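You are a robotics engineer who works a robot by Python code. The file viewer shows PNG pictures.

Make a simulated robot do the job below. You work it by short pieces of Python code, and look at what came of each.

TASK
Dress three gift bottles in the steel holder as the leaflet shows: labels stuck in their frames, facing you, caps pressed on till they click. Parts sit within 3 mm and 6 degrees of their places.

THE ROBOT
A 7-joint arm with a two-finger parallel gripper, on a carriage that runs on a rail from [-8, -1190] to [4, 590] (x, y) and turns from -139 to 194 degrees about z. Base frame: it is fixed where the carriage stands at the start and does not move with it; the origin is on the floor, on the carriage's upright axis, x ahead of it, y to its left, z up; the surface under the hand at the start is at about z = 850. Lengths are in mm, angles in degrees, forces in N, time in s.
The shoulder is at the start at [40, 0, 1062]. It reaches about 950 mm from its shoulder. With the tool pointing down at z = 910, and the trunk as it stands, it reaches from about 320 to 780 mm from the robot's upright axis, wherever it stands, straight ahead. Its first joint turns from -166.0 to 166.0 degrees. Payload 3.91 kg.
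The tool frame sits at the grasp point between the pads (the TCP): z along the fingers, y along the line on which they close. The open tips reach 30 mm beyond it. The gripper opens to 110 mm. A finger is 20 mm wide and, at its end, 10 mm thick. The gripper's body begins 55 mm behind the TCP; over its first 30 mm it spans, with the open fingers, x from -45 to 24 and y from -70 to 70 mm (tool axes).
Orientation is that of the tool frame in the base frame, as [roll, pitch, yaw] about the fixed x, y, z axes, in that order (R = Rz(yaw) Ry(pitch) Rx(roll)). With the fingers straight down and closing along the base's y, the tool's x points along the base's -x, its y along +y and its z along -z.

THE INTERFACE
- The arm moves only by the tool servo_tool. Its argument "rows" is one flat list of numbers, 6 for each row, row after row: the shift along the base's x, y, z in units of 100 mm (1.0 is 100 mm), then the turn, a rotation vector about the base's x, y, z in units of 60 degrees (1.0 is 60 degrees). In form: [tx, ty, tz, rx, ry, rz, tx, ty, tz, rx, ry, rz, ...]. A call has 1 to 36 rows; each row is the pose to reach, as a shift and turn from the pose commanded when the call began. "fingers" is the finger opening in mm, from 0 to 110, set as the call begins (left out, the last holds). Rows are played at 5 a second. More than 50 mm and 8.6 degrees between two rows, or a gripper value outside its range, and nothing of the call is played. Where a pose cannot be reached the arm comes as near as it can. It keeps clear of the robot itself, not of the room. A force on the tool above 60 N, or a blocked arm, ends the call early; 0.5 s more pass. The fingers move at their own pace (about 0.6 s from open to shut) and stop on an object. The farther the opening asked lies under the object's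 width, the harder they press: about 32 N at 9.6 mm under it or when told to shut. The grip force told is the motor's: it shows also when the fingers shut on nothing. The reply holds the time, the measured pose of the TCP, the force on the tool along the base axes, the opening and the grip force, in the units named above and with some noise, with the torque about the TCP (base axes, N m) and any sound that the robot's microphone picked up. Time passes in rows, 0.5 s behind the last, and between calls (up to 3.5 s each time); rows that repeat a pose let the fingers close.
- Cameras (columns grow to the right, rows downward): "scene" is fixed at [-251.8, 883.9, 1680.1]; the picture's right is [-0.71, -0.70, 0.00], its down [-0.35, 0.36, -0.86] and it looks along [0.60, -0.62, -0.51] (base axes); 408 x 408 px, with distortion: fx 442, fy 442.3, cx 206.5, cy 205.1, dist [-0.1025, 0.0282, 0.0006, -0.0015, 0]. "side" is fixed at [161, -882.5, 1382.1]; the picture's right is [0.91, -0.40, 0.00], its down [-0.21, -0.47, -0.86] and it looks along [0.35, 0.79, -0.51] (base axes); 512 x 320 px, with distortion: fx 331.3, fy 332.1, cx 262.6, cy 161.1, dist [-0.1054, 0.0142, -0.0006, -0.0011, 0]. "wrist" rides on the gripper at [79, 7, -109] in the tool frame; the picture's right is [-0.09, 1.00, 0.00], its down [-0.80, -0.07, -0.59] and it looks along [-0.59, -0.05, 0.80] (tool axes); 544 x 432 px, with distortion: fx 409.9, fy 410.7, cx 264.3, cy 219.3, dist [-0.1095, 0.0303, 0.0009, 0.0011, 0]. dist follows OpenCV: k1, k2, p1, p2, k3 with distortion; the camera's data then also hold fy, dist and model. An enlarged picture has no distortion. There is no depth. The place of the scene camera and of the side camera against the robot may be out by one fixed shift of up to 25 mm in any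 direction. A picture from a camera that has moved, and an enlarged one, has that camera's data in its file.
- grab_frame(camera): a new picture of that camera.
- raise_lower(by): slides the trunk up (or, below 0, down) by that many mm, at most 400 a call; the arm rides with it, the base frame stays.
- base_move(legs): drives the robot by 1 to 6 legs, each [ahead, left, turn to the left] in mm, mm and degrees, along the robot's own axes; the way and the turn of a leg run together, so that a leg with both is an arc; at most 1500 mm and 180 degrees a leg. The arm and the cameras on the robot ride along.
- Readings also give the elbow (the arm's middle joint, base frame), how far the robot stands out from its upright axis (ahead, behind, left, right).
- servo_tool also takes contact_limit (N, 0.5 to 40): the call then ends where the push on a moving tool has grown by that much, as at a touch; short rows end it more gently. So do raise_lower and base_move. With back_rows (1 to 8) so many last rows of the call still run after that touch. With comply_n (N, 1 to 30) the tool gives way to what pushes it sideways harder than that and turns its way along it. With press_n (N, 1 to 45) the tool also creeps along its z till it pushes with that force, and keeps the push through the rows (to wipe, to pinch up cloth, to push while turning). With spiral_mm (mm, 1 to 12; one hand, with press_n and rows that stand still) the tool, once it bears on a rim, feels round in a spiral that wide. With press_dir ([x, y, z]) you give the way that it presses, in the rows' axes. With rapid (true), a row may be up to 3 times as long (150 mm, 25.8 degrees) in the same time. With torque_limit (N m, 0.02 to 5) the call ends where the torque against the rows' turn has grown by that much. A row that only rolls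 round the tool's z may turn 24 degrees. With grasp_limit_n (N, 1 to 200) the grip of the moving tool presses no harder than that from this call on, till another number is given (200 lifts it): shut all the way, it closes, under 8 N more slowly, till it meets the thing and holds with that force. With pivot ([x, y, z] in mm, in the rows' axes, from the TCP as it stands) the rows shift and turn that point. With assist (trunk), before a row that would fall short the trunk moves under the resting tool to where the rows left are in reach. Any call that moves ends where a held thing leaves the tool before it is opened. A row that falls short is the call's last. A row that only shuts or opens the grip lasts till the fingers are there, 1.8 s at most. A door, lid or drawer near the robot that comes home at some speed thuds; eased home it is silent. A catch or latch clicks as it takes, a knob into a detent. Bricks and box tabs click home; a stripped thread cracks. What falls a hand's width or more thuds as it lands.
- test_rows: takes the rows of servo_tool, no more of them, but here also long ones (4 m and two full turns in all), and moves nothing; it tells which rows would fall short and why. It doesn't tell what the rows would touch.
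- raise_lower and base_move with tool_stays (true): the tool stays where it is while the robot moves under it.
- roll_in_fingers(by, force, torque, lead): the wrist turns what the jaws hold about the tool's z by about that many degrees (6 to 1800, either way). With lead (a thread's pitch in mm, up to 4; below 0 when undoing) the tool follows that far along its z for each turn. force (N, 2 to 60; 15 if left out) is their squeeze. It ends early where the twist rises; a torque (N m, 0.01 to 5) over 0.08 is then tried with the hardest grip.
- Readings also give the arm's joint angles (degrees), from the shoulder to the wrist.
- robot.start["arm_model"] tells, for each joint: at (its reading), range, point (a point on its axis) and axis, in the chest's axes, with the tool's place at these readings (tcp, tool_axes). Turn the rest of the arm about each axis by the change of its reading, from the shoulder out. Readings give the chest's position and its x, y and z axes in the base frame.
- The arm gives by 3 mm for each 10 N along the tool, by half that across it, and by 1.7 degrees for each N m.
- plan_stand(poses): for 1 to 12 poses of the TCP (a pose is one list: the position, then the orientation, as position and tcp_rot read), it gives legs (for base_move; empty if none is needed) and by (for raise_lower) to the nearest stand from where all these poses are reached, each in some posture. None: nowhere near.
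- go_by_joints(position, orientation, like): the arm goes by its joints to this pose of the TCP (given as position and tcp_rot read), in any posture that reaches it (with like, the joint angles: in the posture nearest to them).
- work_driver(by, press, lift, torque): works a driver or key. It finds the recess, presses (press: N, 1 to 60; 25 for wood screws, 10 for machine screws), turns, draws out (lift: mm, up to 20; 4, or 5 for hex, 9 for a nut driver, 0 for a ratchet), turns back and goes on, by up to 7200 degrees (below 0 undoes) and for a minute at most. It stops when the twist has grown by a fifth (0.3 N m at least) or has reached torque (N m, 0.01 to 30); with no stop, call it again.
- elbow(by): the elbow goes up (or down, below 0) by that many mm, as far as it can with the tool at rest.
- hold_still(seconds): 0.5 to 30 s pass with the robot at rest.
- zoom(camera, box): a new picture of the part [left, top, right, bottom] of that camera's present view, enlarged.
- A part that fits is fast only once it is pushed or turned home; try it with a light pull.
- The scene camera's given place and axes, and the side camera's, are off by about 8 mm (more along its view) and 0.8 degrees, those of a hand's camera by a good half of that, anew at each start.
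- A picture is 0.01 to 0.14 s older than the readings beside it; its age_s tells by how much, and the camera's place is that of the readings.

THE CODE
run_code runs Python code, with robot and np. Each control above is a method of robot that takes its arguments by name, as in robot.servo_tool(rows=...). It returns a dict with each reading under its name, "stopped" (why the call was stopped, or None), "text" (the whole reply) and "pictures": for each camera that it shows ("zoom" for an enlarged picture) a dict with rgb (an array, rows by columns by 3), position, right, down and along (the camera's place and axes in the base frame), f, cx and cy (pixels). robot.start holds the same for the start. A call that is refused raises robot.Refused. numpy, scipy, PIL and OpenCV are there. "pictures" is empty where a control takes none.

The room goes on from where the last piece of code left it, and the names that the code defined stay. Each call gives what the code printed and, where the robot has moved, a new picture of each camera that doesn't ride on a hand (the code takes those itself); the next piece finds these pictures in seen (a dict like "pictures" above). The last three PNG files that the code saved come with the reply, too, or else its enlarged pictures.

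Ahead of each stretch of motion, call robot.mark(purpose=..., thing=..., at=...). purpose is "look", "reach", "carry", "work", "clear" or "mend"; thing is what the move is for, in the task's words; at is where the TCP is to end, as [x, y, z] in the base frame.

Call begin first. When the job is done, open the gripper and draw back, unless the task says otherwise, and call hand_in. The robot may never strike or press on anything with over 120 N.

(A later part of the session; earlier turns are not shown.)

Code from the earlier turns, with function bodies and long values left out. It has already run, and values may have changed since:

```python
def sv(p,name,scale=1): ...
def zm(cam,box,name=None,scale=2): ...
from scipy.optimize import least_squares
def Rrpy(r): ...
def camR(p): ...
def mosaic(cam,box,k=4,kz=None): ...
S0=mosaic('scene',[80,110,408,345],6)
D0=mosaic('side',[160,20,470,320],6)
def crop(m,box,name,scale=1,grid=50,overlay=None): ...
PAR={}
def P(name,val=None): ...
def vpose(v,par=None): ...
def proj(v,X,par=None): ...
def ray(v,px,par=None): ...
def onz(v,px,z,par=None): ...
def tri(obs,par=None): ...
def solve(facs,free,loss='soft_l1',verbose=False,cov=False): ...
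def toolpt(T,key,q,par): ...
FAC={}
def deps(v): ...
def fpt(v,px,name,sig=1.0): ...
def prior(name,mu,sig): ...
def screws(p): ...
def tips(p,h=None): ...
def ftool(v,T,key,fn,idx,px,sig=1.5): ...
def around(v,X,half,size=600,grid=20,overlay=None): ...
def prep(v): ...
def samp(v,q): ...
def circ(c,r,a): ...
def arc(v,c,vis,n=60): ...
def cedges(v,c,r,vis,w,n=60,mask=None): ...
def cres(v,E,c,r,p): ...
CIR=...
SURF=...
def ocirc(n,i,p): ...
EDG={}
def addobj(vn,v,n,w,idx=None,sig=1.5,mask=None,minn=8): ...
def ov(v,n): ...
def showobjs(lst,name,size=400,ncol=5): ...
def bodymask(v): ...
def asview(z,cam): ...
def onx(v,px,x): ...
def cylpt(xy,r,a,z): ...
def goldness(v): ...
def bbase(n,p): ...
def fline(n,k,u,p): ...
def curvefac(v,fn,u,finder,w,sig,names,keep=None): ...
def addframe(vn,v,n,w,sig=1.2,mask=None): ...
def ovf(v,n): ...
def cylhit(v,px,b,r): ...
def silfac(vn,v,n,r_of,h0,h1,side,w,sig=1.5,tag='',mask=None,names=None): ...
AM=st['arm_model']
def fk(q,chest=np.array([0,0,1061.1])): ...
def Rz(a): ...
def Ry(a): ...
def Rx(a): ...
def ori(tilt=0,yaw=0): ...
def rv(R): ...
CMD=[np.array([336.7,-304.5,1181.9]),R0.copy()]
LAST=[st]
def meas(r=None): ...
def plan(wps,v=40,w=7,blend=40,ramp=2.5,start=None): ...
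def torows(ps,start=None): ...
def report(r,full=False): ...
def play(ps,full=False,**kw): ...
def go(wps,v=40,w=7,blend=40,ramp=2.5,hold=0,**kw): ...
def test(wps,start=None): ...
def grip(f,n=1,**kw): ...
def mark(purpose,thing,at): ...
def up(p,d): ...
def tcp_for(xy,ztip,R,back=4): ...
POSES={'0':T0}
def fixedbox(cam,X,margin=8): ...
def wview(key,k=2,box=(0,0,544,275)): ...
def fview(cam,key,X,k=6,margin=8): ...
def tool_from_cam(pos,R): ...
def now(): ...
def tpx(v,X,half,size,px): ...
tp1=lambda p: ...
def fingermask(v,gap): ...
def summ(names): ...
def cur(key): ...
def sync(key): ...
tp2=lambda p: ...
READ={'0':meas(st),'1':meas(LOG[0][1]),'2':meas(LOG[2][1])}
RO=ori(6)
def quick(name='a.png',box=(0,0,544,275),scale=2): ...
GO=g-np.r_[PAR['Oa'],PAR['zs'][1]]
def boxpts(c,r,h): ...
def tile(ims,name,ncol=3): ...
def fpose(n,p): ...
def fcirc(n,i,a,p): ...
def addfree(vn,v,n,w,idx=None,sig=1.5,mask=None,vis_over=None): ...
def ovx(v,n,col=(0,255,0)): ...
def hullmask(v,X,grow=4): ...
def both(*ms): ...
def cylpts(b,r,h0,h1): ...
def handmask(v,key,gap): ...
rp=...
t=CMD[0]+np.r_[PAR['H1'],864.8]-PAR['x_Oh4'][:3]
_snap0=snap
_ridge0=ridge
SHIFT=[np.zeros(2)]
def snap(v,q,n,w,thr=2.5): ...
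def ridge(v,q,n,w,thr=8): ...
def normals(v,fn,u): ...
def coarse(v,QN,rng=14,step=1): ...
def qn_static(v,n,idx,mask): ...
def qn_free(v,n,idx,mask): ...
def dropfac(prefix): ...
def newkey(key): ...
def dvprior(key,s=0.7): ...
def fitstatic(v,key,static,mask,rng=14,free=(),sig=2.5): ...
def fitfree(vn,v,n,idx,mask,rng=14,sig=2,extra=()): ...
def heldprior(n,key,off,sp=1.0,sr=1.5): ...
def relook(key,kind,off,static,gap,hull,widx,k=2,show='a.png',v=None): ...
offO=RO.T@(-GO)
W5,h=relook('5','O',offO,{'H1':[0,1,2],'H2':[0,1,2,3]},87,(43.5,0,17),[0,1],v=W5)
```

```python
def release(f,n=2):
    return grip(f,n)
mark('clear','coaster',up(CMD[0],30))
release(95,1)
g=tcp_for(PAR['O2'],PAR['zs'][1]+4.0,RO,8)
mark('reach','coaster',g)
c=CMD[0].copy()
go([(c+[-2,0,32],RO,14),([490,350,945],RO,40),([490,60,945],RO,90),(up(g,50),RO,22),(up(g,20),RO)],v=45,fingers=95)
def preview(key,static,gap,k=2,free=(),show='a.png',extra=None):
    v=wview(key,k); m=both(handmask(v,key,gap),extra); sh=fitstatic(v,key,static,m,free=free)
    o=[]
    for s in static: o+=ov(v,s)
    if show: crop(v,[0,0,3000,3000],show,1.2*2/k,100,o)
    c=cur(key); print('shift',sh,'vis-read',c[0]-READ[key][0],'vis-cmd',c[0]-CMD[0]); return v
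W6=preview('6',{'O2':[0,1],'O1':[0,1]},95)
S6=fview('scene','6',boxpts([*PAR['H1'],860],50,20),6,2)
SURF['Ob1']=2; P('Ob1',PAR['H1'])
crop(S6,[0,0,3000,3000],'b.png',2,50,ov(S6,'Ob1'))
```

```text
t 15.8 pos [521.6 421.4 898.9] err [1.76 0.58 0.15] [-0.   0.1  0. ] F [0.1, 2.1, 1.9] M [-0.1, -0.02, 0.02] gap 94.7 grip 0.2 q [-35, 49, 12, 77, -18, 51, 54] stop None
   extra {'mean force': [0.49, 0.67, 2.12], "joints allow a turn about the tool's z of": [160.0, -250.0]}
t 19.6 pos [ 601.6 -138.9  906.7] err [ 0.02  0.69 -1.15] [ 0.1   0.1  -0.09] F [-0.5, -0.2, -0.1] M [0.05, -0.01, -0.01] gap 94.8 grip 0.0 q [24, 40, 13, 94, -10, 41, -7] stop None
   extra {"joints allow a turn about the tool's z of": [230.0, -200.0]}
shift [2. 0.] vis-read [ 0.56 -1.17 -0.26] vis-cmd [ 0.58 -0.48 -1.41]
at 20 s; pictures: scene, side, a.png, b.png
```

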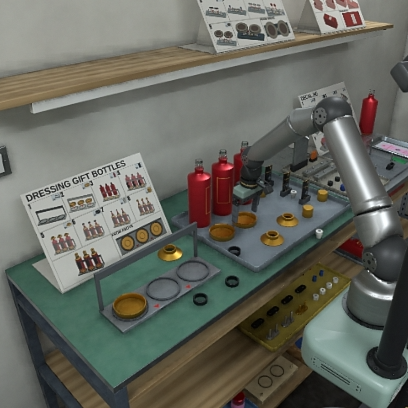

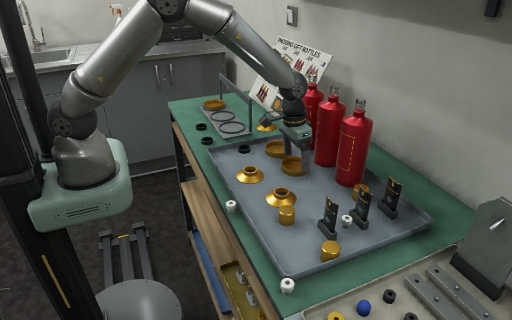

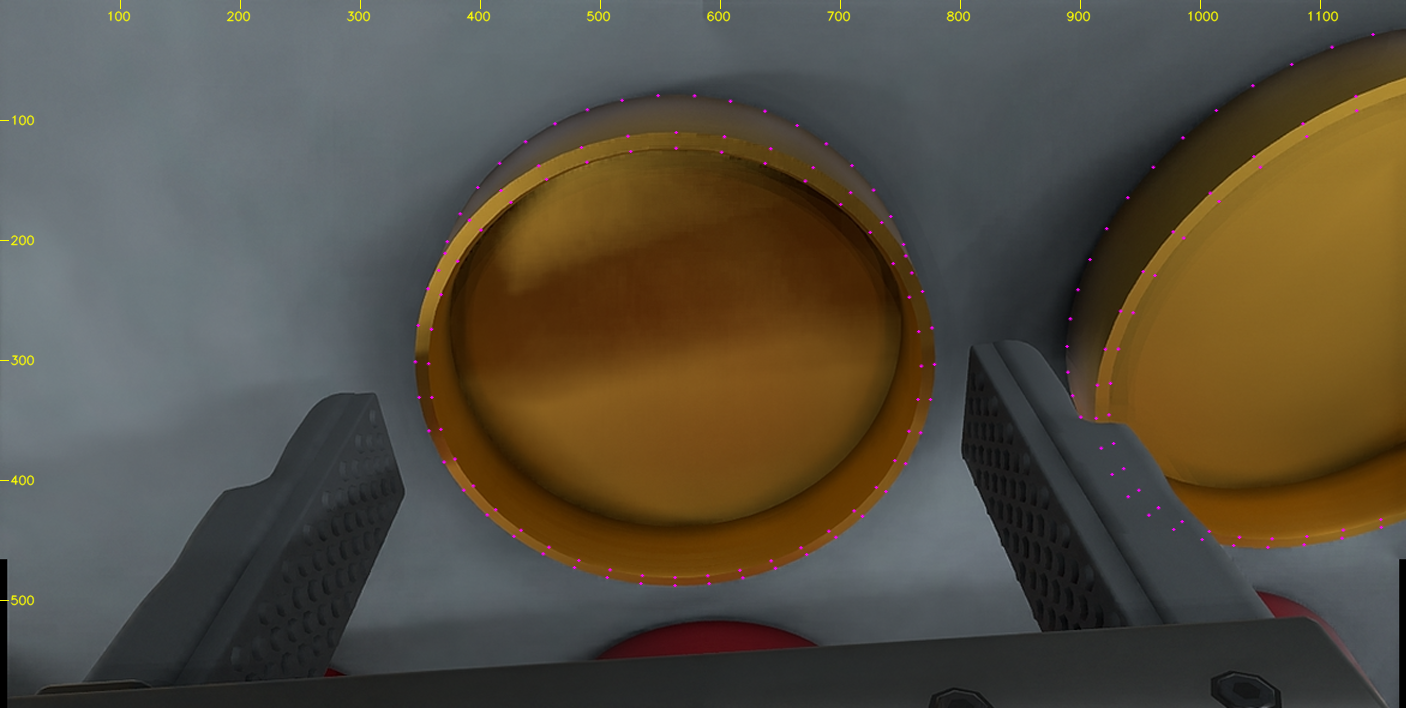

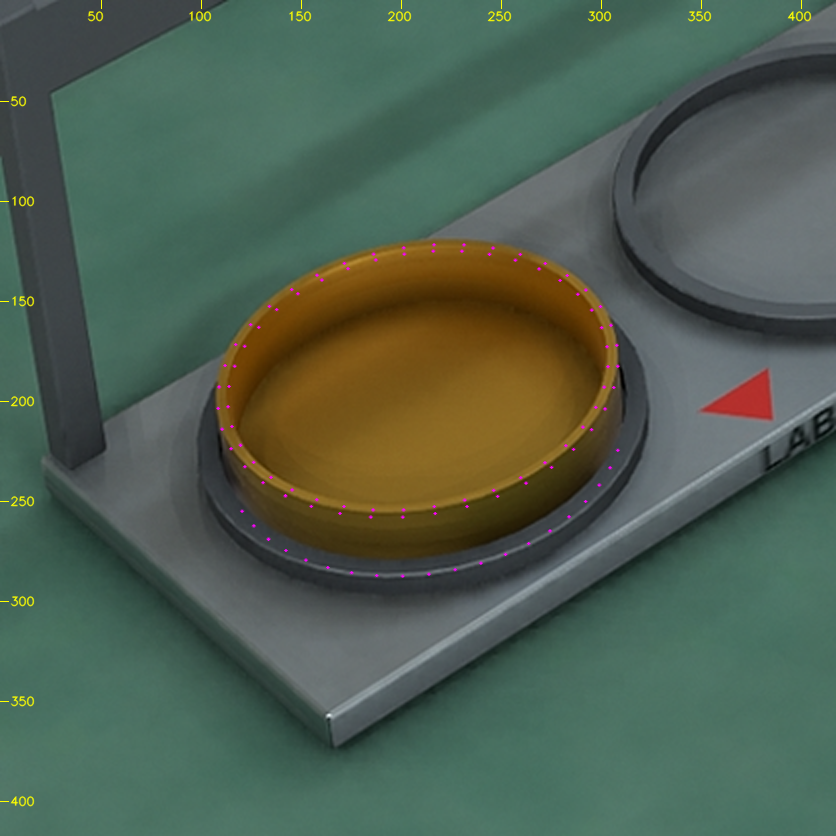

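```python
sync('6')
g=tcp_for(PAR['O2'],PAR['zs'][1]+4.3,RO,8)
go([(g,RO)],v=20)
r=grip(83,2,grasp_limit_n=7)
assert 85<r['finger_gap']<88.5 and r['gripper_force']>2
GO=g-np.r_[PAR['O2'],PAR['zs'][1]]; offO=RO.T@(-GO)
t=np.r_[PAR['H2'],PAR['zs'][2]]+GO
mark('carry','coaster',t)
go([(up(g,55),RO,30),([500,60,942],RO,80),([505,270,942],RO,30),(up(t,40),RO,14),(up(t,18),RO)],v=42)
W7,h=relook('7','O',offO,{'H2':[0,1,2],'H3':[0,1,2,3]},87,(43.5,0,17),[0,1])
```

```text
sync [ 0.58 -0.48 -1.41] [ 0.13  0.06 -0.09]
t 20.8 pos [ 602.6 -139.3  888.5] err [1.02 0.29 0.35] [0.1  0.1  0.01] F [0.4, 0.0, 0.1] M [-0.01, 0.0, -0.02] gap 94.8 grip 0.0 q [24, 42, 13, 94, -11, 39, -6] stop None
   extra {"joints allow a turn about the tool's z of": [230.0, -200.0]}
t 22.0 pos [ 602.6 -139.4  888.5] err [1.02 0.19 0.35] [0.1  0.1  0.01] F [0.5, -0.5, 0.5] M [0.01, 0.02, 0.03] gap 87.2 grip 8.5 q [24, 42, 13, 94, -11, 39, -6] stop None
   extra {'mean force': [0.07, 0.07, 0.12], "joints allow a turn about the tool's z of": [230.0, -200.0]}
t 25.6 pos [520.8 305.9 915.2] err [ 2.06 -0.07  1.37] [ 0.1   0.1  -0.09] F [0.0, 0.4, -0.7] M [0.01, 0.0, -0.03] gap 87.2 grip 8.4 q [-24, 38, 13, 95, -17, 43, 46] stop None
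   extra {"joints allow a turn about the tool's z of": [180.0, -250.0]}
shifts [ 3. -1.] [0. 2.] held [521.75 305.6  881.91  -0.04   0.08] in tool [ 1.36 -0.02 33.53] vis-read [-1.18 -0.33  0.2 ] vis-cmd [ 0.88 -0.4   1.57]
at 26 s; pictures: scene, side, a.png
```

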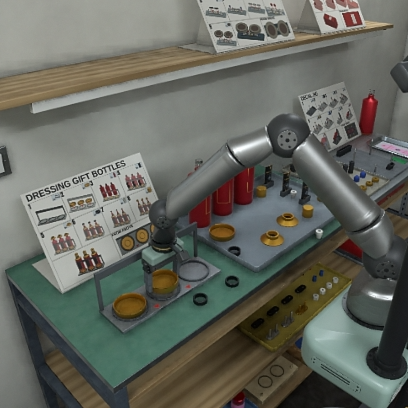

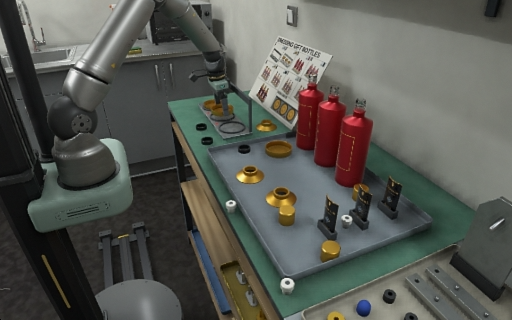

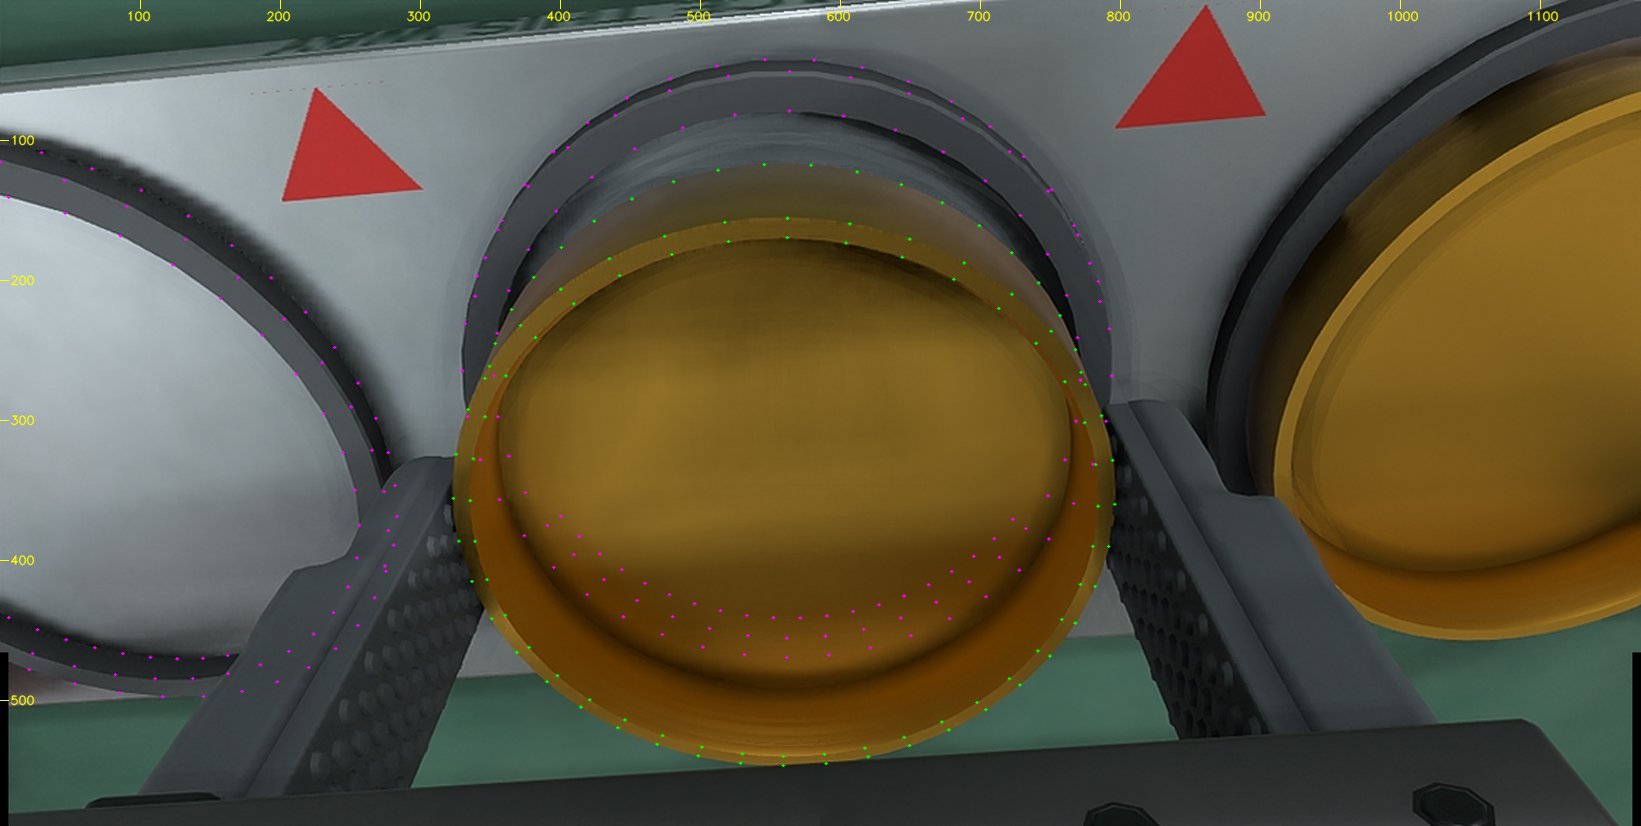

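```python
sync('7')
t=CMD[0]+np.r_[PAR['H2'],864.7]-h[:3]
r=go([(up(t,10),RO,6),(t,RO)],v=12,contact_limit=4)
assert abs(r['position'][2]-t[2])<1.5
mark('clear','coaster',up(CMD[0],30))
release(95,1)
g=tcp_for(PAR['O1'],PAR['zs'][1]+4.3,RO,8)
mark('reach','coaster',g)
c=CMD[0].copy()
go([(c+[-2,0,32],RO,14),([495,240,945],RO,40),([500,70,945],RO,60),(up(g,50),RO,22),(up(g,20),RO)],v=45,fingers=95)
W8=preview('8',{'O1':[0,1,2]},95)
S8=fview('scene','8',np.vstack([boxpts([*PAR['H1'],860],50,20),boxpts([*PAR['H2'],860],50,20)]),6,2)
SURF['Ob2']=2; P('Ob2',PAR['H2'])
crop(S8,[0,0,3000,3000],'b.png',1.5,50,ov(S8,'Ob1')+ov(S8,'Ob2'))
```

```text
sync [ 0.88 -0.4   1.57] [ 0.08  0.05 -0.04]
t 26.9 pos [519.5 307.5 897.9] err [ 0.58  1.55 -0.29] [ 0.1   0.1  -0.09] F [1.0, -0.4, 1.6] M [-0.1, -0.01, 0.02] gap 87.2 grip 8.6 q [-25, 40, 12, 96, -17, 41, 47] stop None
   extra {"joints allow a turn about the tool's z of": [180.0, -250.0]}
t 27.5 pos [519.5 307.3 897.8] err [ 0.58  1.35 -0.39] [-0.1   0.   -0.01] F [-0.7, 0.0, 2.8] M [-0.03, 0.02, -0.02] gap 95.0 grip 0.7 q [-25, 40, 12, 96, -17, 41, 47] stop None
   extra {'mean force': [-0.17, 0.14, 2.42], "joints allow a turn about the tool's z of": [180.0, -250.0]}
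t 30.3 pos [599.7 -23.2 907.2] err [-2.5   1.41 -0.95] [0.1  0.1  0.01] F [-0.1, -0.5, 0.3] M [-0.03, 0.01, 0.01] gap 94.9 grip 0.0 q [12, 38, 13, 98, -12, 39, 7] stop None
   extra {"joints allow a turn about the tool's z of": [220.0, -210.0]}
shift [-2.  2.] vis-read [ 1.76 -0.3  -0.66] vis-cmd [-0.74  1.1  -1.61]
at 30 s; pictures: scene, side, a.png, b.png
```

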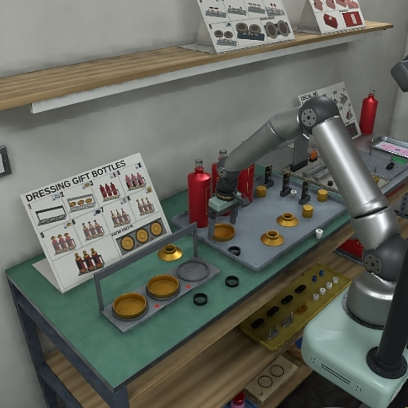

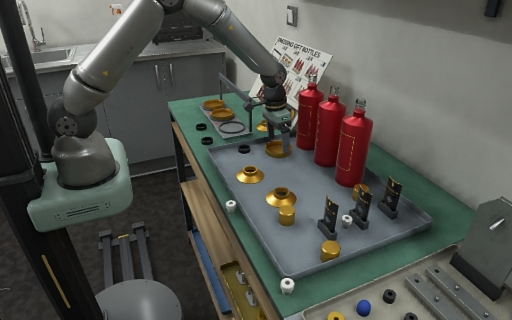

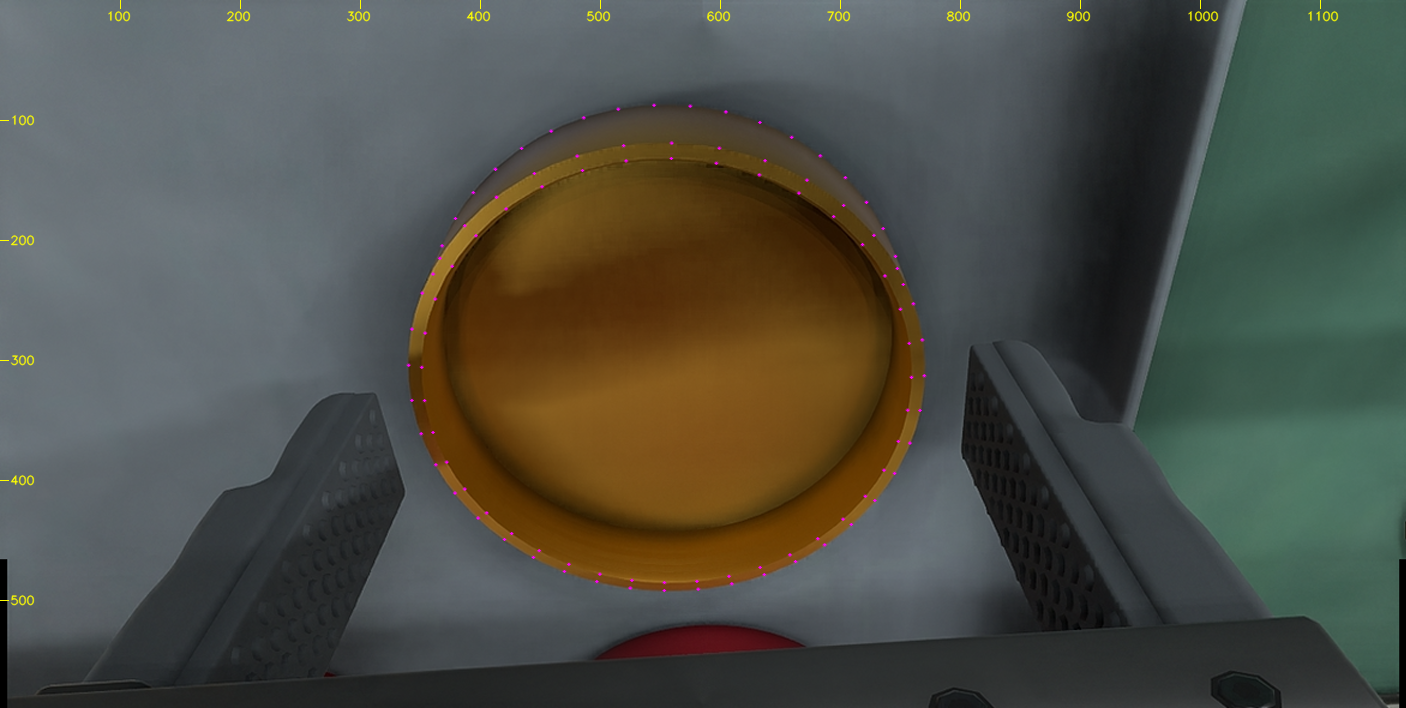

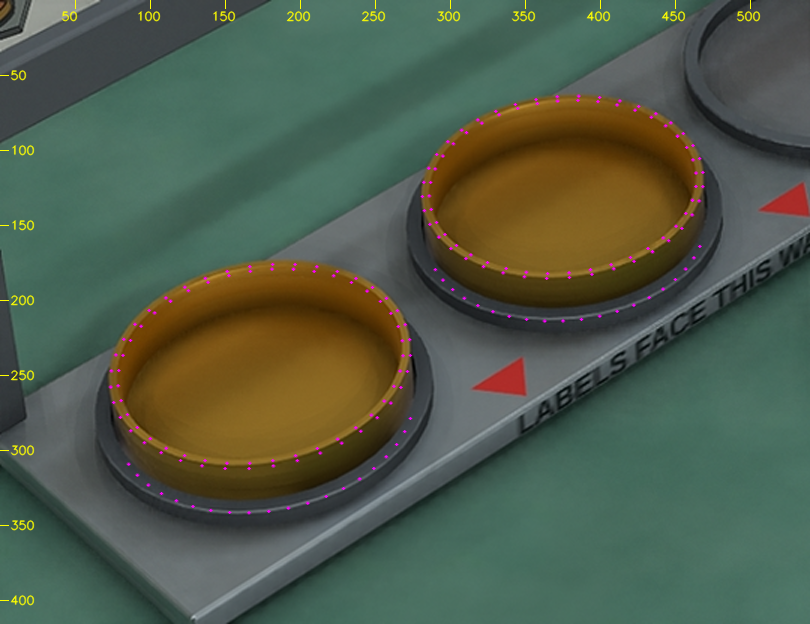

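```python
sync('8')
g=tcp_for(PAR['O1'],PAR['zs'][1]+4.3,RO,8)
go([(g,RO)],v=20)
r=grip(83,2,grasp_limit_n=7)
assert 85<r['finger_gap']<88.5 and r['gripper_force']>2
GO=g-np.r_[PAR['O1'],PAR['zs'][1]]; offO=RO.T@(-GO)
t=np.r_[PAR['H3'],PAR['zs'][2]]+GO
mark('carry','coaster',t)
go([(up(g,55),RO,30),([503,50,942],RO,45),([505,165,940],RO,30),(up(t,38),RO,14),(up(t,17),RO)],v=40)
W9,h=relook('9','O',offO,{'H3':[0,1,2],'H2':[0,2]},87,(43.5,0,17),[0,1])
```

```text
sync [-0.74  1.1  -1.61] [ 0.06  0.08 -0.02]
t 31.4 pos [602.2 -24.1 890.7] err [0.   0.51 2.55] [-0.  0.  0.] F [0.2, -0.6, -0.2] M [0.03, 0.05, 0.01] gap 94.9 grip 0.1 q [12, 40, 13, 98, -14, 37, 8] stop None
   extra {"joints allow a turn about the tool's z of": [220.0, -210.0]}
t 32.6 pos [602.1 -24.1 890.6] err [-0.1   0.51  2.45] [-0.   0.  -0.1] F [-0.1, 0.4, -0.3] M [-0.03, 0.01, 0.0] gap 87.1 grip 4.9 q [12, 40, 13, 98, -14, 37, 8] stop None
   extra {'mean force': [-0.18, 0.33, 0.09], "joints allow a turn about the tool's z of": [220.0, -210.0]}
t 35.2 pos [518.4 189.9 913.5] err [ 0.18 -1.09  0.67] [ 0.   0.1 -0.1] F [-0.1, -0.2, -0.7] M [0.0, 0.0, -0.03] gap 87.1 grip 5.4 q [-13, 32, 13, 108, -16, 36, 35] stop None
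   extra {"joints allow a turn about the tool's z of": [200.0, -240.0]}
shifts [0. 2.] [0. 3.] held [520.56 190.53 879.29  -0.09   0.19] in tool [ 0.72 -0.02 34.07] vis-read [-0.64  0.67 -0.25] vis-cmd [-0.46 -0.41  0.42]
at 35 s; pictures: scene, side, a.png
```

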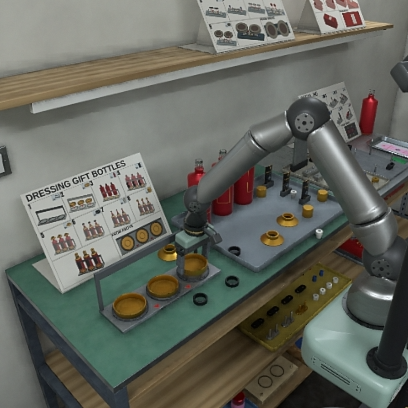

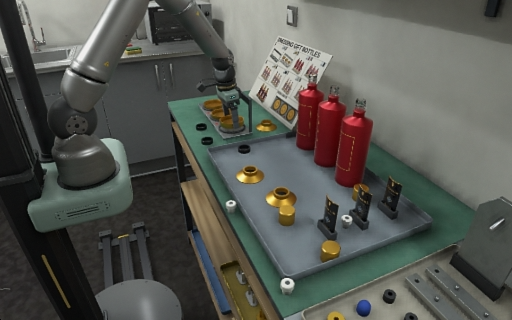

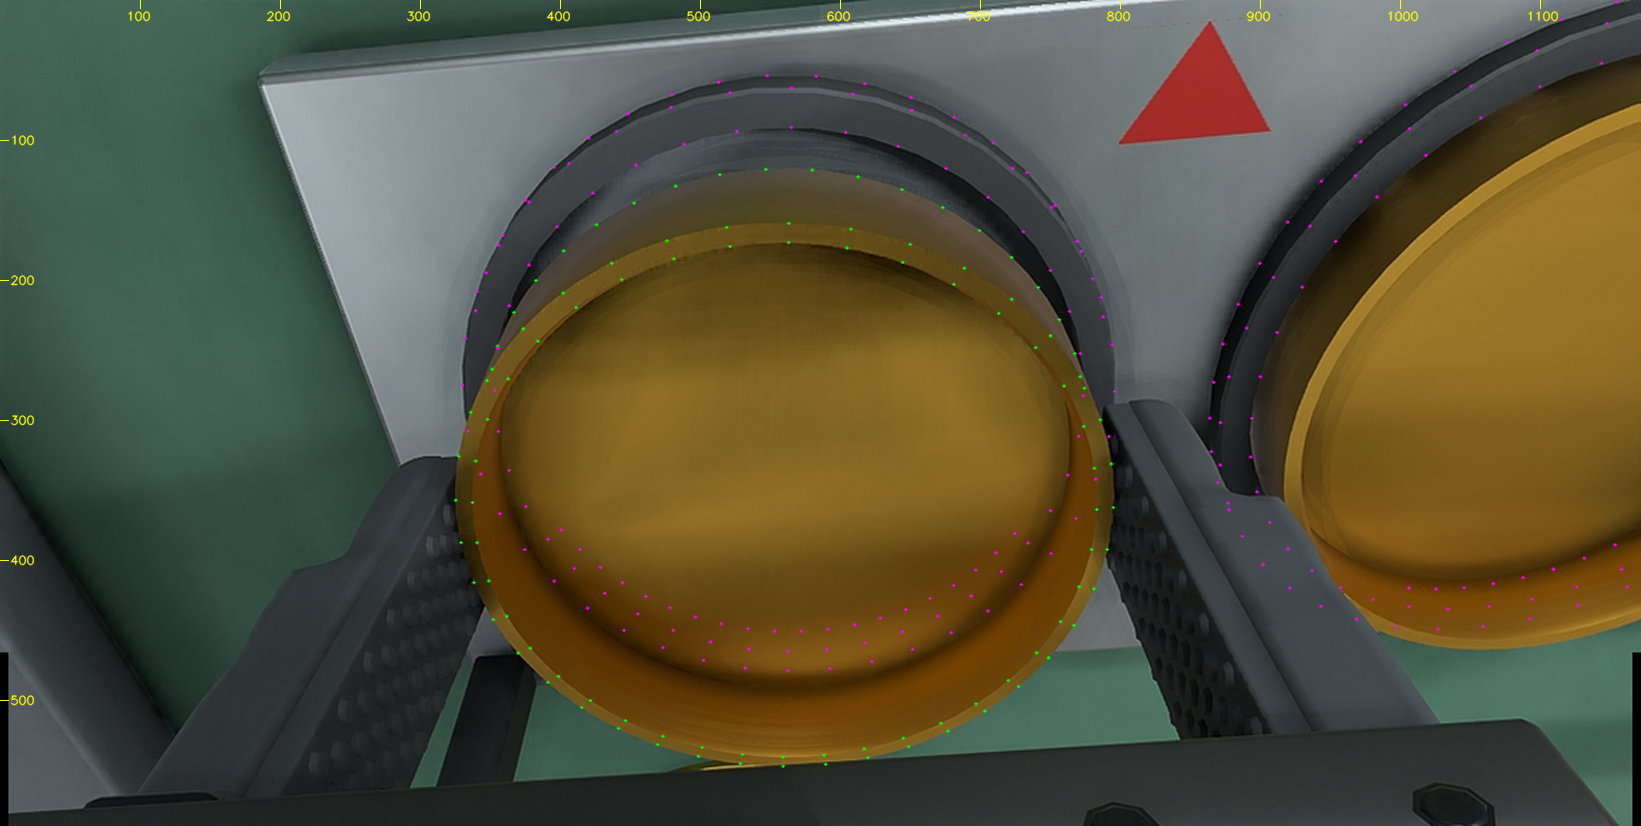

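```python
sync('9')
t=CMD[0]+np.r_[PAR['H3'],865.2]-h[:3]
r=go([(up(t,10),RO,6),(t,RO)],v=12,contact_limit=4)
mark('clear','coaster',up(CMD[0],30))
release(95,1)
RNG=np.array(AM['range'])
def ik(p,R,q0,chest=(0,0,1061.1),j3=None):
    def f(q):
        a,b,_=fk(q,np.array(chest)); return np.r_[a-p,rv(b@R.T)*3,0.02*(q[2]-(13 if j3 is None else j3))]
    s=least_squares(f,np.clip(q0,RNG[:,0]+1,RNG[:,1]-1),bounds=(RNG[:,0],RNG[:,1])); return s.x,np.linalg.norm(s.fun[:6])
def neck_tcp(base,R,h=228.5,zt=20): return np.array(base)+[0,0,h]-zt*R[:,2]
qn=np.array(LAST[0]['joint angles'])
for b,H,ys in (('B1','H1',(25,35)),('B2','H2',(-20,-10)),('B3','H3',(0,10))):
    rot=179.7-PAR['f'+b][0]
    for y in ys:
        Ra,Rb=ori(30,y),ori(30,y+rot)
        qa,e=ik(neck_tcp(bbase(b,PAR),Ra),Ra,qn); qb,e2=ik(neck_tcp([*PAR[H],864],Rb),Rb,qn)
        print(b,y,round(rot,1),np.round(qa),round(e,1),np.round(qb),round(e2,1),fk(qa)[2][5],fk(qa)[2][3])
summ(['B1','B2','B3','fB1','fB2','fB3','dF','dB'])
P('dB',[38.8,187.3,15,212.5,11.4,240.8,36.6,14,200])
tile([around(v,bbase(n,PAR)+[0,0,210],h,640,20,ov(v,n)) for v,n,h in ((D0,'B3',100),(S0,'B1',80),(D0,'B2',100))],'a.png')
```

```text
sync [-0.46 -0.41  0.42] [-0.03  0.08 -0.06]
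t 36.3 pos [518.2 191.2 901. ] err [0.48 0.17 1.84] [-0.  0.  0.] F [0.5, 0.5, -0.3] M [0.0, -0.01, -0.02] gap 87.1 grip 5.4 q [-13, 34, 12, 108, -16, 35, 36] stop None
   extra {"joints allow a turn about the tool's z of": [200.0, -250.0]}
t 36.8 pos [518.2 191.3 901. ] err [0.48 0.27 1.84] [-0.  0.  0.] F [-0.3, 0.3, -0.2] M [-0.04, 0.02, -0.01] gap 95.1 grip 0.1 q [-13, 34, 12, 108, -16, 35, 36] stop None
   extra {'mean force': [0.12, 0.17, -0.24], "joints allow a turn about the tool's z of": [200.0, -250.0]}
B1 25 -25.0 [ 16.  31.  13.  80.  12.  44. -38.] 0.0 [-40.  28.  13.  83. -36.  54.  68.] 0.0 [ 612.32  -72.79 1277.37] [ 262.13  -54.4  1366.93]
B1 35 -25.0 [ 17.  33.  13.  77.  17.  49. -51.] 0.0 [-38.  26.  13.  86. -33.  48.  56.] 0.0 [ 622.13  -89.77 1277.37] [ 270.63  -62.04 1359.08]
B2 -20 40.2 [ 19.  31.  13.  80. -18.  41.  21.] 0.0 [-24.  14.  13. 104. -20.  35.  29.] 0.0 [ 607.88 -101.81 1277.37] [ 259.07  -65.62 1366.92]
B2 -10 40.2 [21. 31. 13. 80. -9. 40.  4.] 0.0 [-22.  13.  13. 105.  -9.  32.  10.] 0.0 [ 602.8  -120.75 1277.37] [ 255.64  -72.76 1367.75]
B3 0 -10.1 [ 32.  38.  13.  69.   5.  46. -26.] 0.0 [-18.   9.  13. 111. -33.  41.  61.] 0.0 [ 600.53 -255.15 1277.37] [ 266.09 -131.45 1339.37]
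B3 10 -10.1 [ 33.  39.  13.  66.  11.  51. -40.] 0.0 [-15.   7.  13. 113. -26.  36.  46.] 0.0 [ 602.24 -274.69 1277.37] [ 270.23 -141.   1331.18]
B1 [714.27 -25.22] [0.45 0.44]
B2 [ 713.59 -140.27] [0.46 0.45]
B3 [ 713.02 -255.13] [0.47 0.45]
fB1 [204.71] [0.29]
fB2 [139.53] [0.39]
fB3 [189.79] [0.23]
dF [ 39.97  35.09  54.43 154.37] [0.1  0.14 0.16 0.2 ]
dB [ 38.3  184.5   14.7  209.    11.37 240.88  36.    13.8  197.  ] [1.   1.   1.   1.   0.16 0.28 1.   1.   1.  ]
at 37 s; pictures: scene, side, a.png
```

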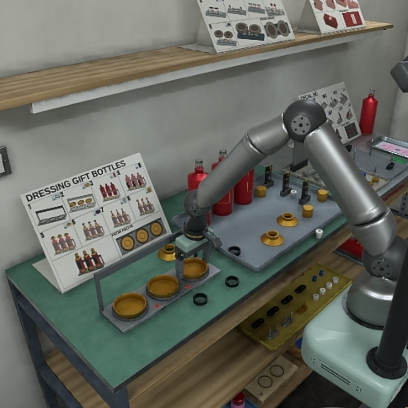

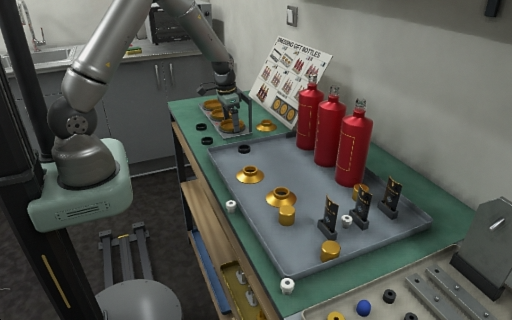

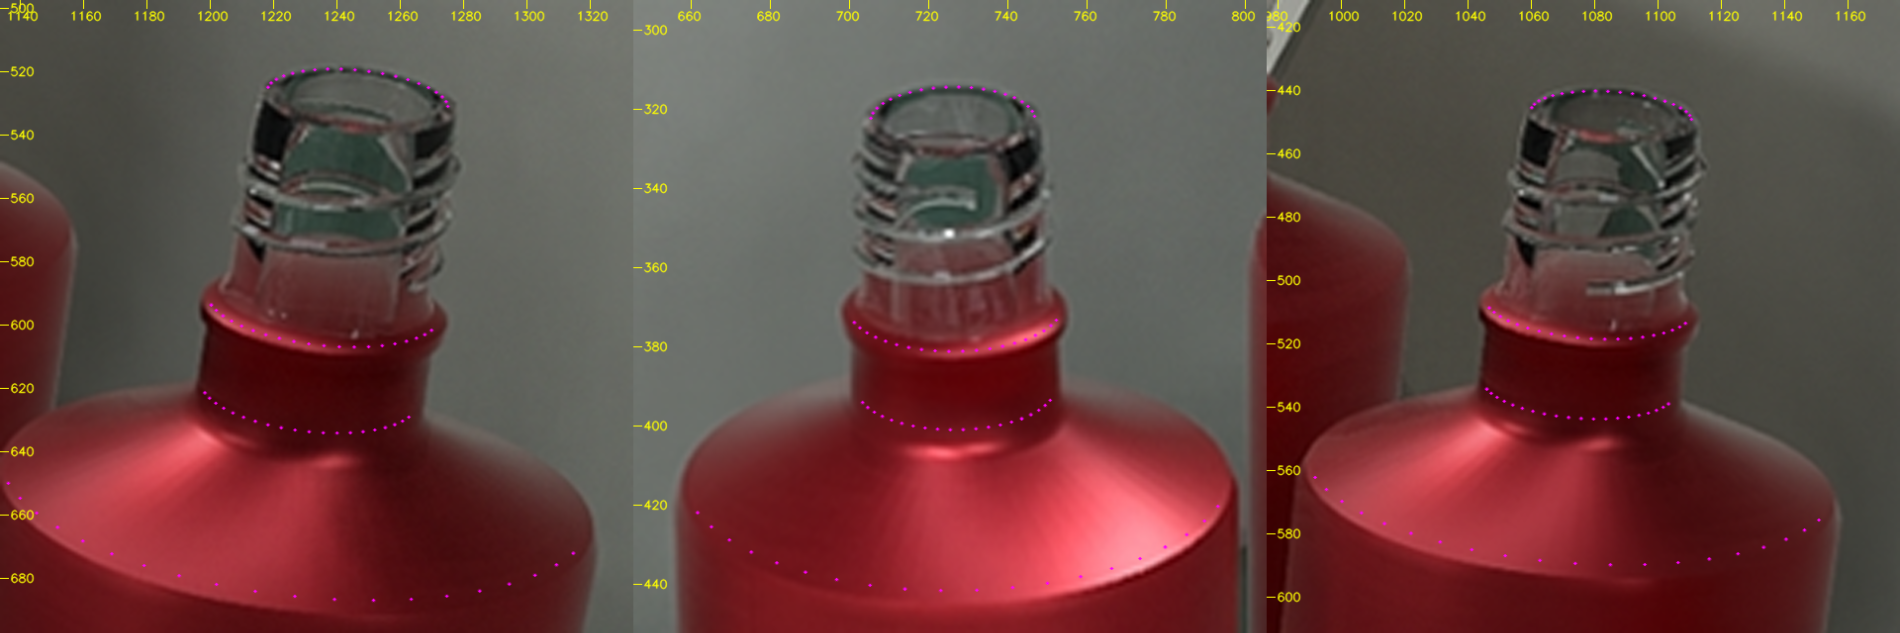

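```python
P('dB',[38.8,185.3,15,211,11.4,240.8,36.6,14,196]); FAC['p_dB']=prior('dB',PAR['dB'],[1]*9)
RB=ori(30,35); g=neck_tcp(bbase('B1',PAR),RB)
mark('reach','bottle',g)
c=CMD[0].copy()
wps=[(c+[-4,0,35],RO,20),([505,150,1050],ori(15,10),70),(g-75*RB[:,2],RB,25),(g-45*RB[:,2],RB)]
print(test(wps)); go(wps,v=42)
W10=wview('10',2)
crop(W10,[0,0,3000,3000],'a.png',1.4,100,ov(W10,'B1')+ovf(W10,'B1')+ov(W10,'B2'))
XX=np.vstack([boxpts([*PAR['H1'],860],50,20),boxpts([*PAR['H3'],860],50,20)])
S10=fview('scene','10',XX,6,2); D10=fview('side','10',XX,6,2)
SURF['Ob3']=3;SURF['Ob2']=3;SURF['Ob1']=3; P('Ob3',PAR['H3']); P('zs',np.r_[PAR['zs'],862.0])
for w in (3,2):
    for n in ('Ob1','Ob2','Ob3'):
        addobj('S10',S10,n,w,[0,1]); addobj('D10',D10,n,w,[0,1])
    solve(list(FAC.values()),['Ob1','Ob2','Ob3','zs'])
summ(['Ob1','Ob2','Ob3','H1','H2','H3','zs'])
showobjs([(v,n) for v in (S10,D10) for n in ('Ob1','Ob2','Ob3')],'b.png',500,3)
```

```text
every row is in reach
t 40.0 pos [ 688.3  -43.4 1139.2] err [0.65 0.47 0.4 ] [0.14 0.1  0.  ] F [-0.7, -0.5, 1.2] M [-0.01, -0.02, 0.0] gap 95.1 grip 0.1 q [28, 31, 26, 76, 8, 53, -46] stop None
   extra {"joints allow a turn about the tool's z of": [240.0, -160.0]}
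Ob1 [522.75 420.55] None
Ob2 [520.86 306.3 ] None
Ob3 [520.82 190.75] None
H1 [521.79 420.9 ] [0.58 0.62]
H2 [521.04 305.97] [0.53 0.54]
H3 [520.52 190.99] [0.47 0.46]
zs [850.15 854.02 861.69 862.33] [0.6 0.6 0.6]
at 40 s; pictures: scene, side, a.png, b.png
```

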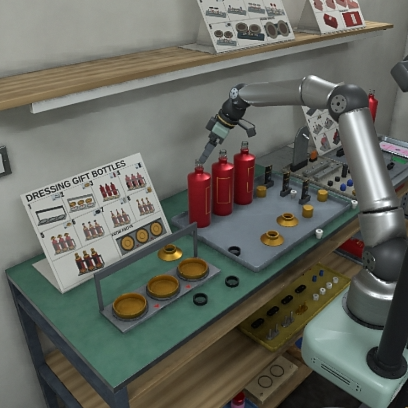

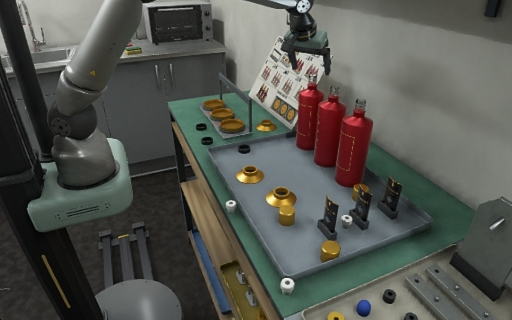

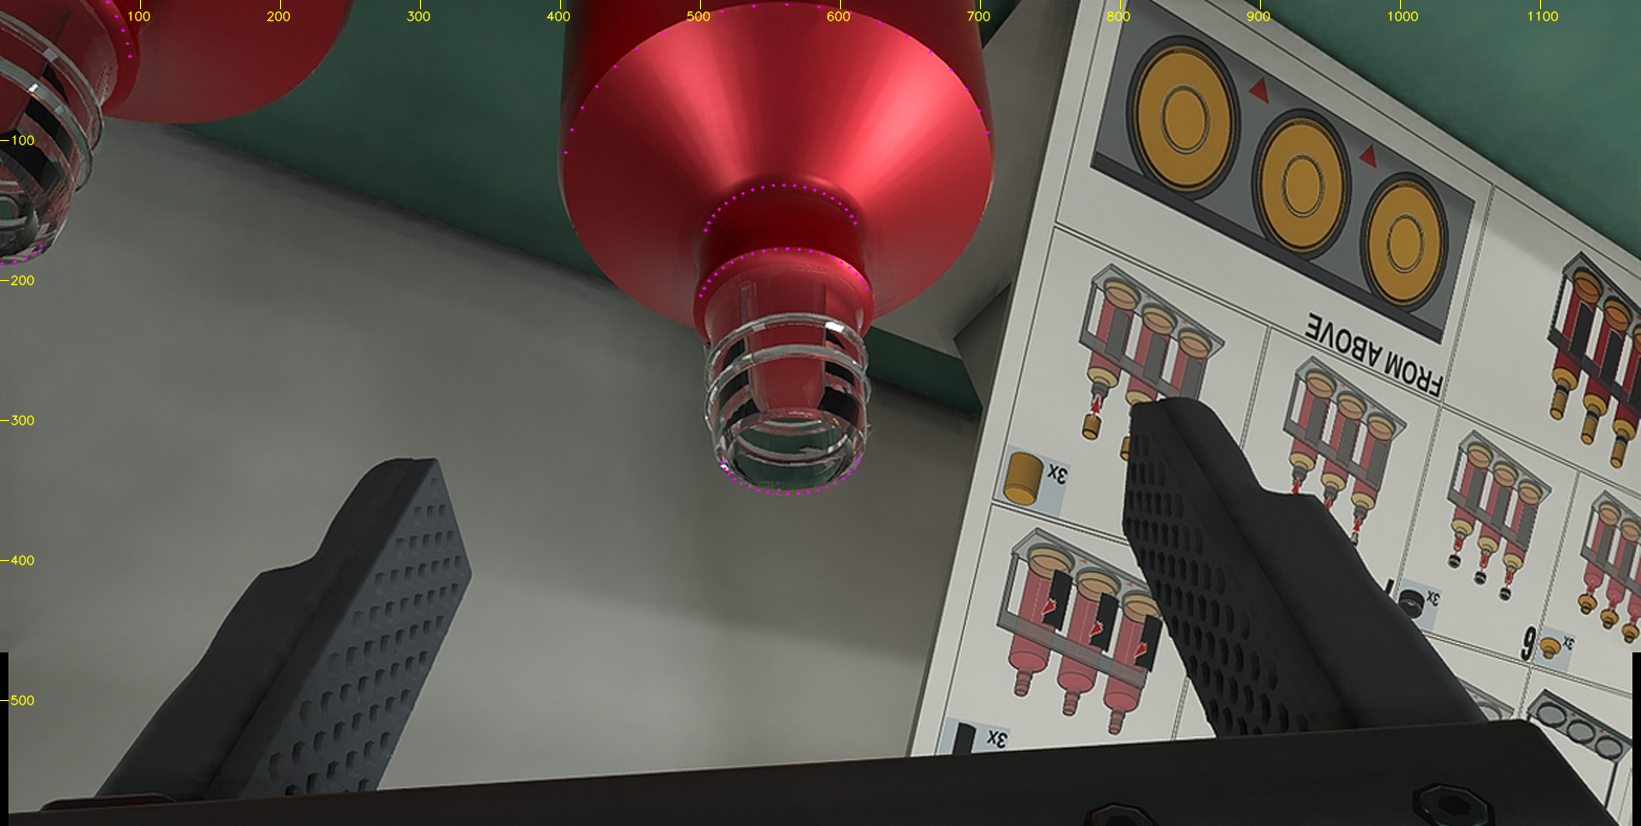

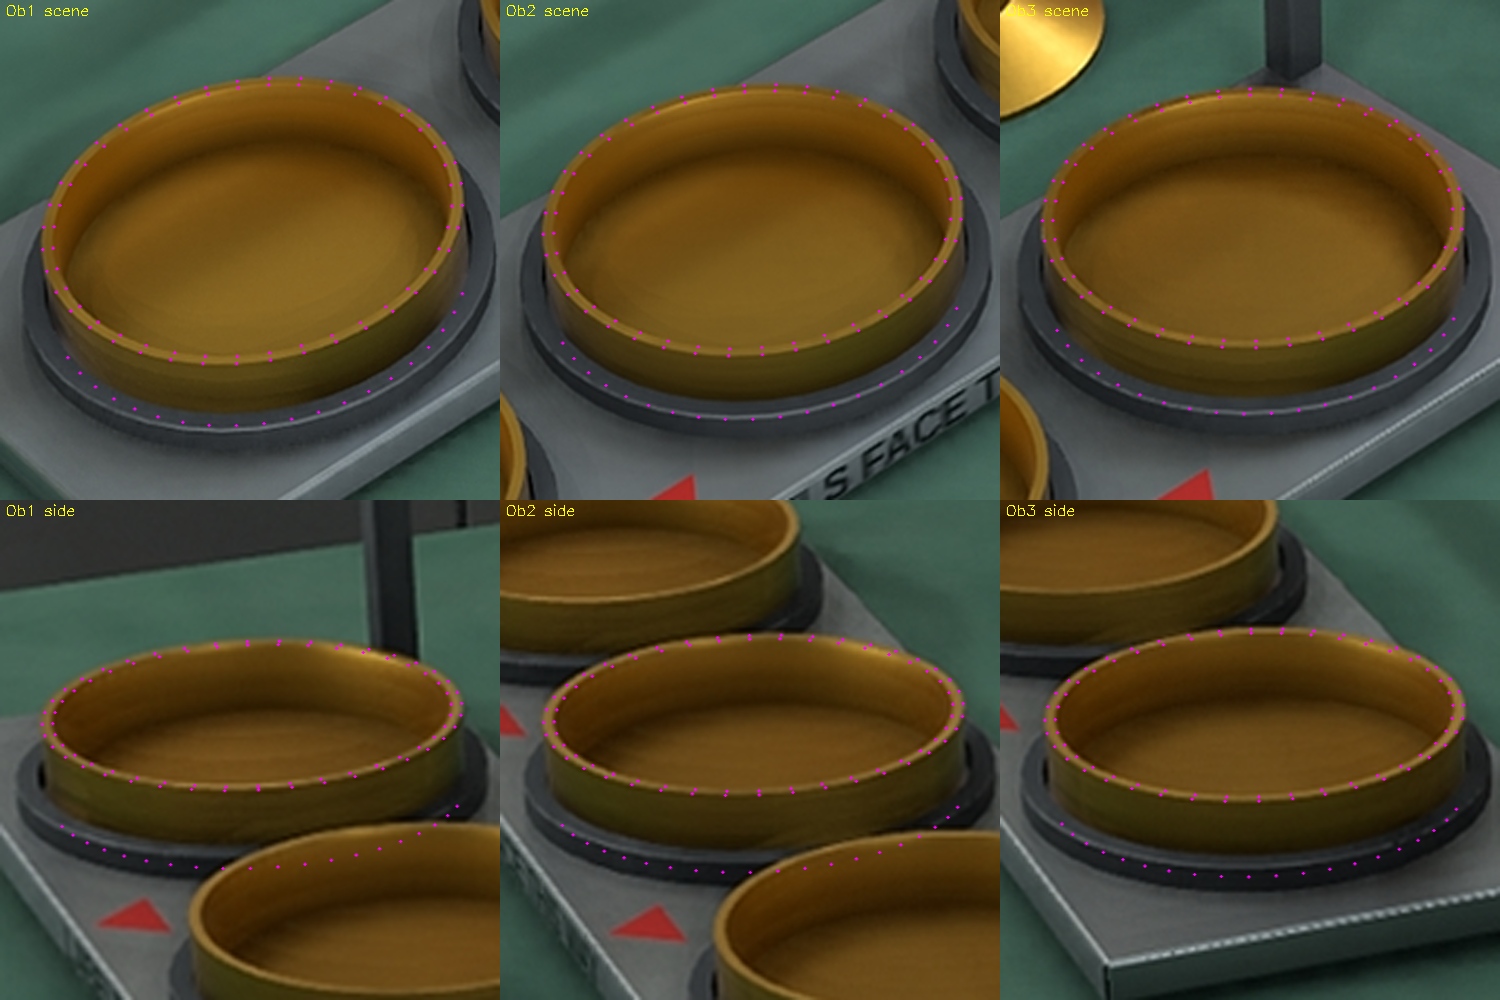

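```python
P('dN',[14.3])
def bpt(n,r,a,h,p):
    o,R=fpose(n,p); return cylpt([0,0],r,a,h)@R.T+o
def bsil(v,n,r,h0,h1,side,u,p):
    o,R=fpose(n,p); c=R.T@(vpose(v,p)[0]-o); a=np.arctan2(c[1],c[0])+side*np.arccos(r/np.hypot(c[0],c[1]))
    return bpt(n,r,a+0*u,h0+(h1-h0)*u,p)
def bframe(n,k,u,p):
    d=p['dF']; a0=p['f'+n][0]
    if k in(0,1): return bpt(n,d[0],np.radians(a0+(-d[1],d[1])[k])+0*u,d[2]+(d[3]-d[2])*u,p)
    return bpt(n,d[0],np.radians(a0+d[1]*(2*u-1)),d[k]+0*u,p)
def bcurves(v,n,parts,hb=(8,178)):
    """list of (tag, fn(u,p), u, finder, names)"""
    out=[]; U=np.linspace(0,1,24); o=PAR['x_'+n][:3]
    for s in(-1,1):
        if 'body' in parts or 'body%d'%s in parts: out.append(('b%d'%s,lambda u,p,s=s:bsil(v,n,p['dF'][0]-0.1,hb[0],hb[1],s,u,p),U,snap,['dF']))
        if 'neck' in parts: out.append(('n%d'%s,lambda u,p,s=s:bsil(v,n,p['dN'][0],199,208,s,u,p),np.linspace(0,1,8),snap,['dN']))
    for tag,i,vis in (('shoulder',0,'near'),('shfar',0,'far'),('mouth',2,'far'),('foot',3,'near')):
        if tag in parts: out.append((tag,lambda u,p,i=i:fcirc(n,i,u,p),arc(v,o,vis),snap,['dB']))
    if 'frame' in parts:
        c=vpose(v)[0]
        for k in range(4):
            u=np.linspace(.08,.92,14); X=bframe(n,k,u,PAR); nr=X[:,:2]-o[:2]; nr/=np.linalg.norm(nr,axis=1)[:,None]; d=c[:2]-X[:,:2]; d/=np.linalg.norm(d,axis=1)[:,None]
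            u=u[np.sum(nr*d,1)>0.3]
            if len(u)>2: out.append(('f%d'%k,lambda u,p,k=k:bframe(n,k,u,p),u,ridge,['dF','f'+n]))
    return out
def addcurves(pre,v,n,cv,w,sig,mask):
    dropfac(pre)
    for tag,fn,u,fd,names in cv:
        f,E=curvefac(v,fn,u,fd,w,sig,['x_'+n]+names,(lambda X:mask(proj(v,X))) if mask else None)
        if f: FAC[pre+tag]=f; EDG[pre+tag]=(v,E)
def coarsecv(v,cv,mask,rng):
    QN=[]
    for tag,fn,u,fd,names in cv:
        q,nn=normals(v,lambda u:fn(u,PAR),u); k=mask(q) if mask else np.ones(len(q),bool); QN.append((q[k],nn[k]))
    return coarse(v,QN,rng)
def ovc(v,cv,col=(0,255,0)): return [(proj(v,fn(u,PAR)),col) for tag,fn,u,fd,names in cv]
def prebottle(key,b,v,gap,show='a.png'):
    n=b+'s'; P('x_'+n,np.r_[bbase(b,PAR),0,0]); P('f'+n,PAR['f'+b])
    FAC['p_'+n]=((lambda p:np.r_[(p['x_'+n][:3]-bbase(b,p))/0.05,p['x_'+n][3:]/0.01]),['x_'+n,b,'zs'])
    m=handmask(v,key,gap); cv=bcurves(v,n,['body','neck','mouth'],(140,178))
    SHIFT[0]=coarsecv(v,cv,m,10); sh=SHIFT[0]
    for w in (3,2):
        addcurves('b_W%s_'%key,v,n,cv,w,2.5,m); SHIFT[0]=np.zeros(2); solve(list(FAC.values()),['dv_'+key])
    if show: crop(v,[300,0,900,420],show,2,100,ovc(v,cv))
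    c=cur(key); print('shift',sh,'vis-read',c[0]-READ[key][0],'vis-cmd',c[0]-CMD[0])
prebottle('10','B1',W10,95); sync('10')
go([(g-20*RB[:,2],RB,8),(g,RB)],v=18,fingers=40,grasp_limit_n=200)
r=grip(10,2,grasp_limit_n=25)
z=quick('b.png')
```

```text
shift [-1. -4.] vis-read [-0.08 -0.    0.49] vis-cmd [0.57 0.46 0.88]
sync [0.57 0.46 0.88] [0.12 0.12 0.  ]
t 41.7 pos [ 705.2  -31.3 1099.3] err [-0.88 -0.34 -0.53] [0.14 0.1  0.  ] F [0.1, -0.4, 0.7] M [-0.02, 0.0, 0.03] gap 39.7 grip 0.2 q [25, 35, 26, 77, 7, 48, -45] stop None
   extra {"joints allow a turn about the tool's z of": [240.0, -160.0]}
t 42.8 pos [ 705.5  -31.3 1099.3] err [-0.58 -0.34 -0.53] [0.14 0.1  0.  ] F [-1.1, -1.8, 0.1] M [-0.03, 0.06, -0.02] gap 27.1 grip 26.2 q [25, 35, 26, 77, 7, 48, -45] stop None
   extra {'mean force': [-0.47, -0.3, -0.11], "joints allow a turn about the tool's z of": [240.0, -160.0]}
at 43 s; pictures: scene, side, a.png, b.png
```

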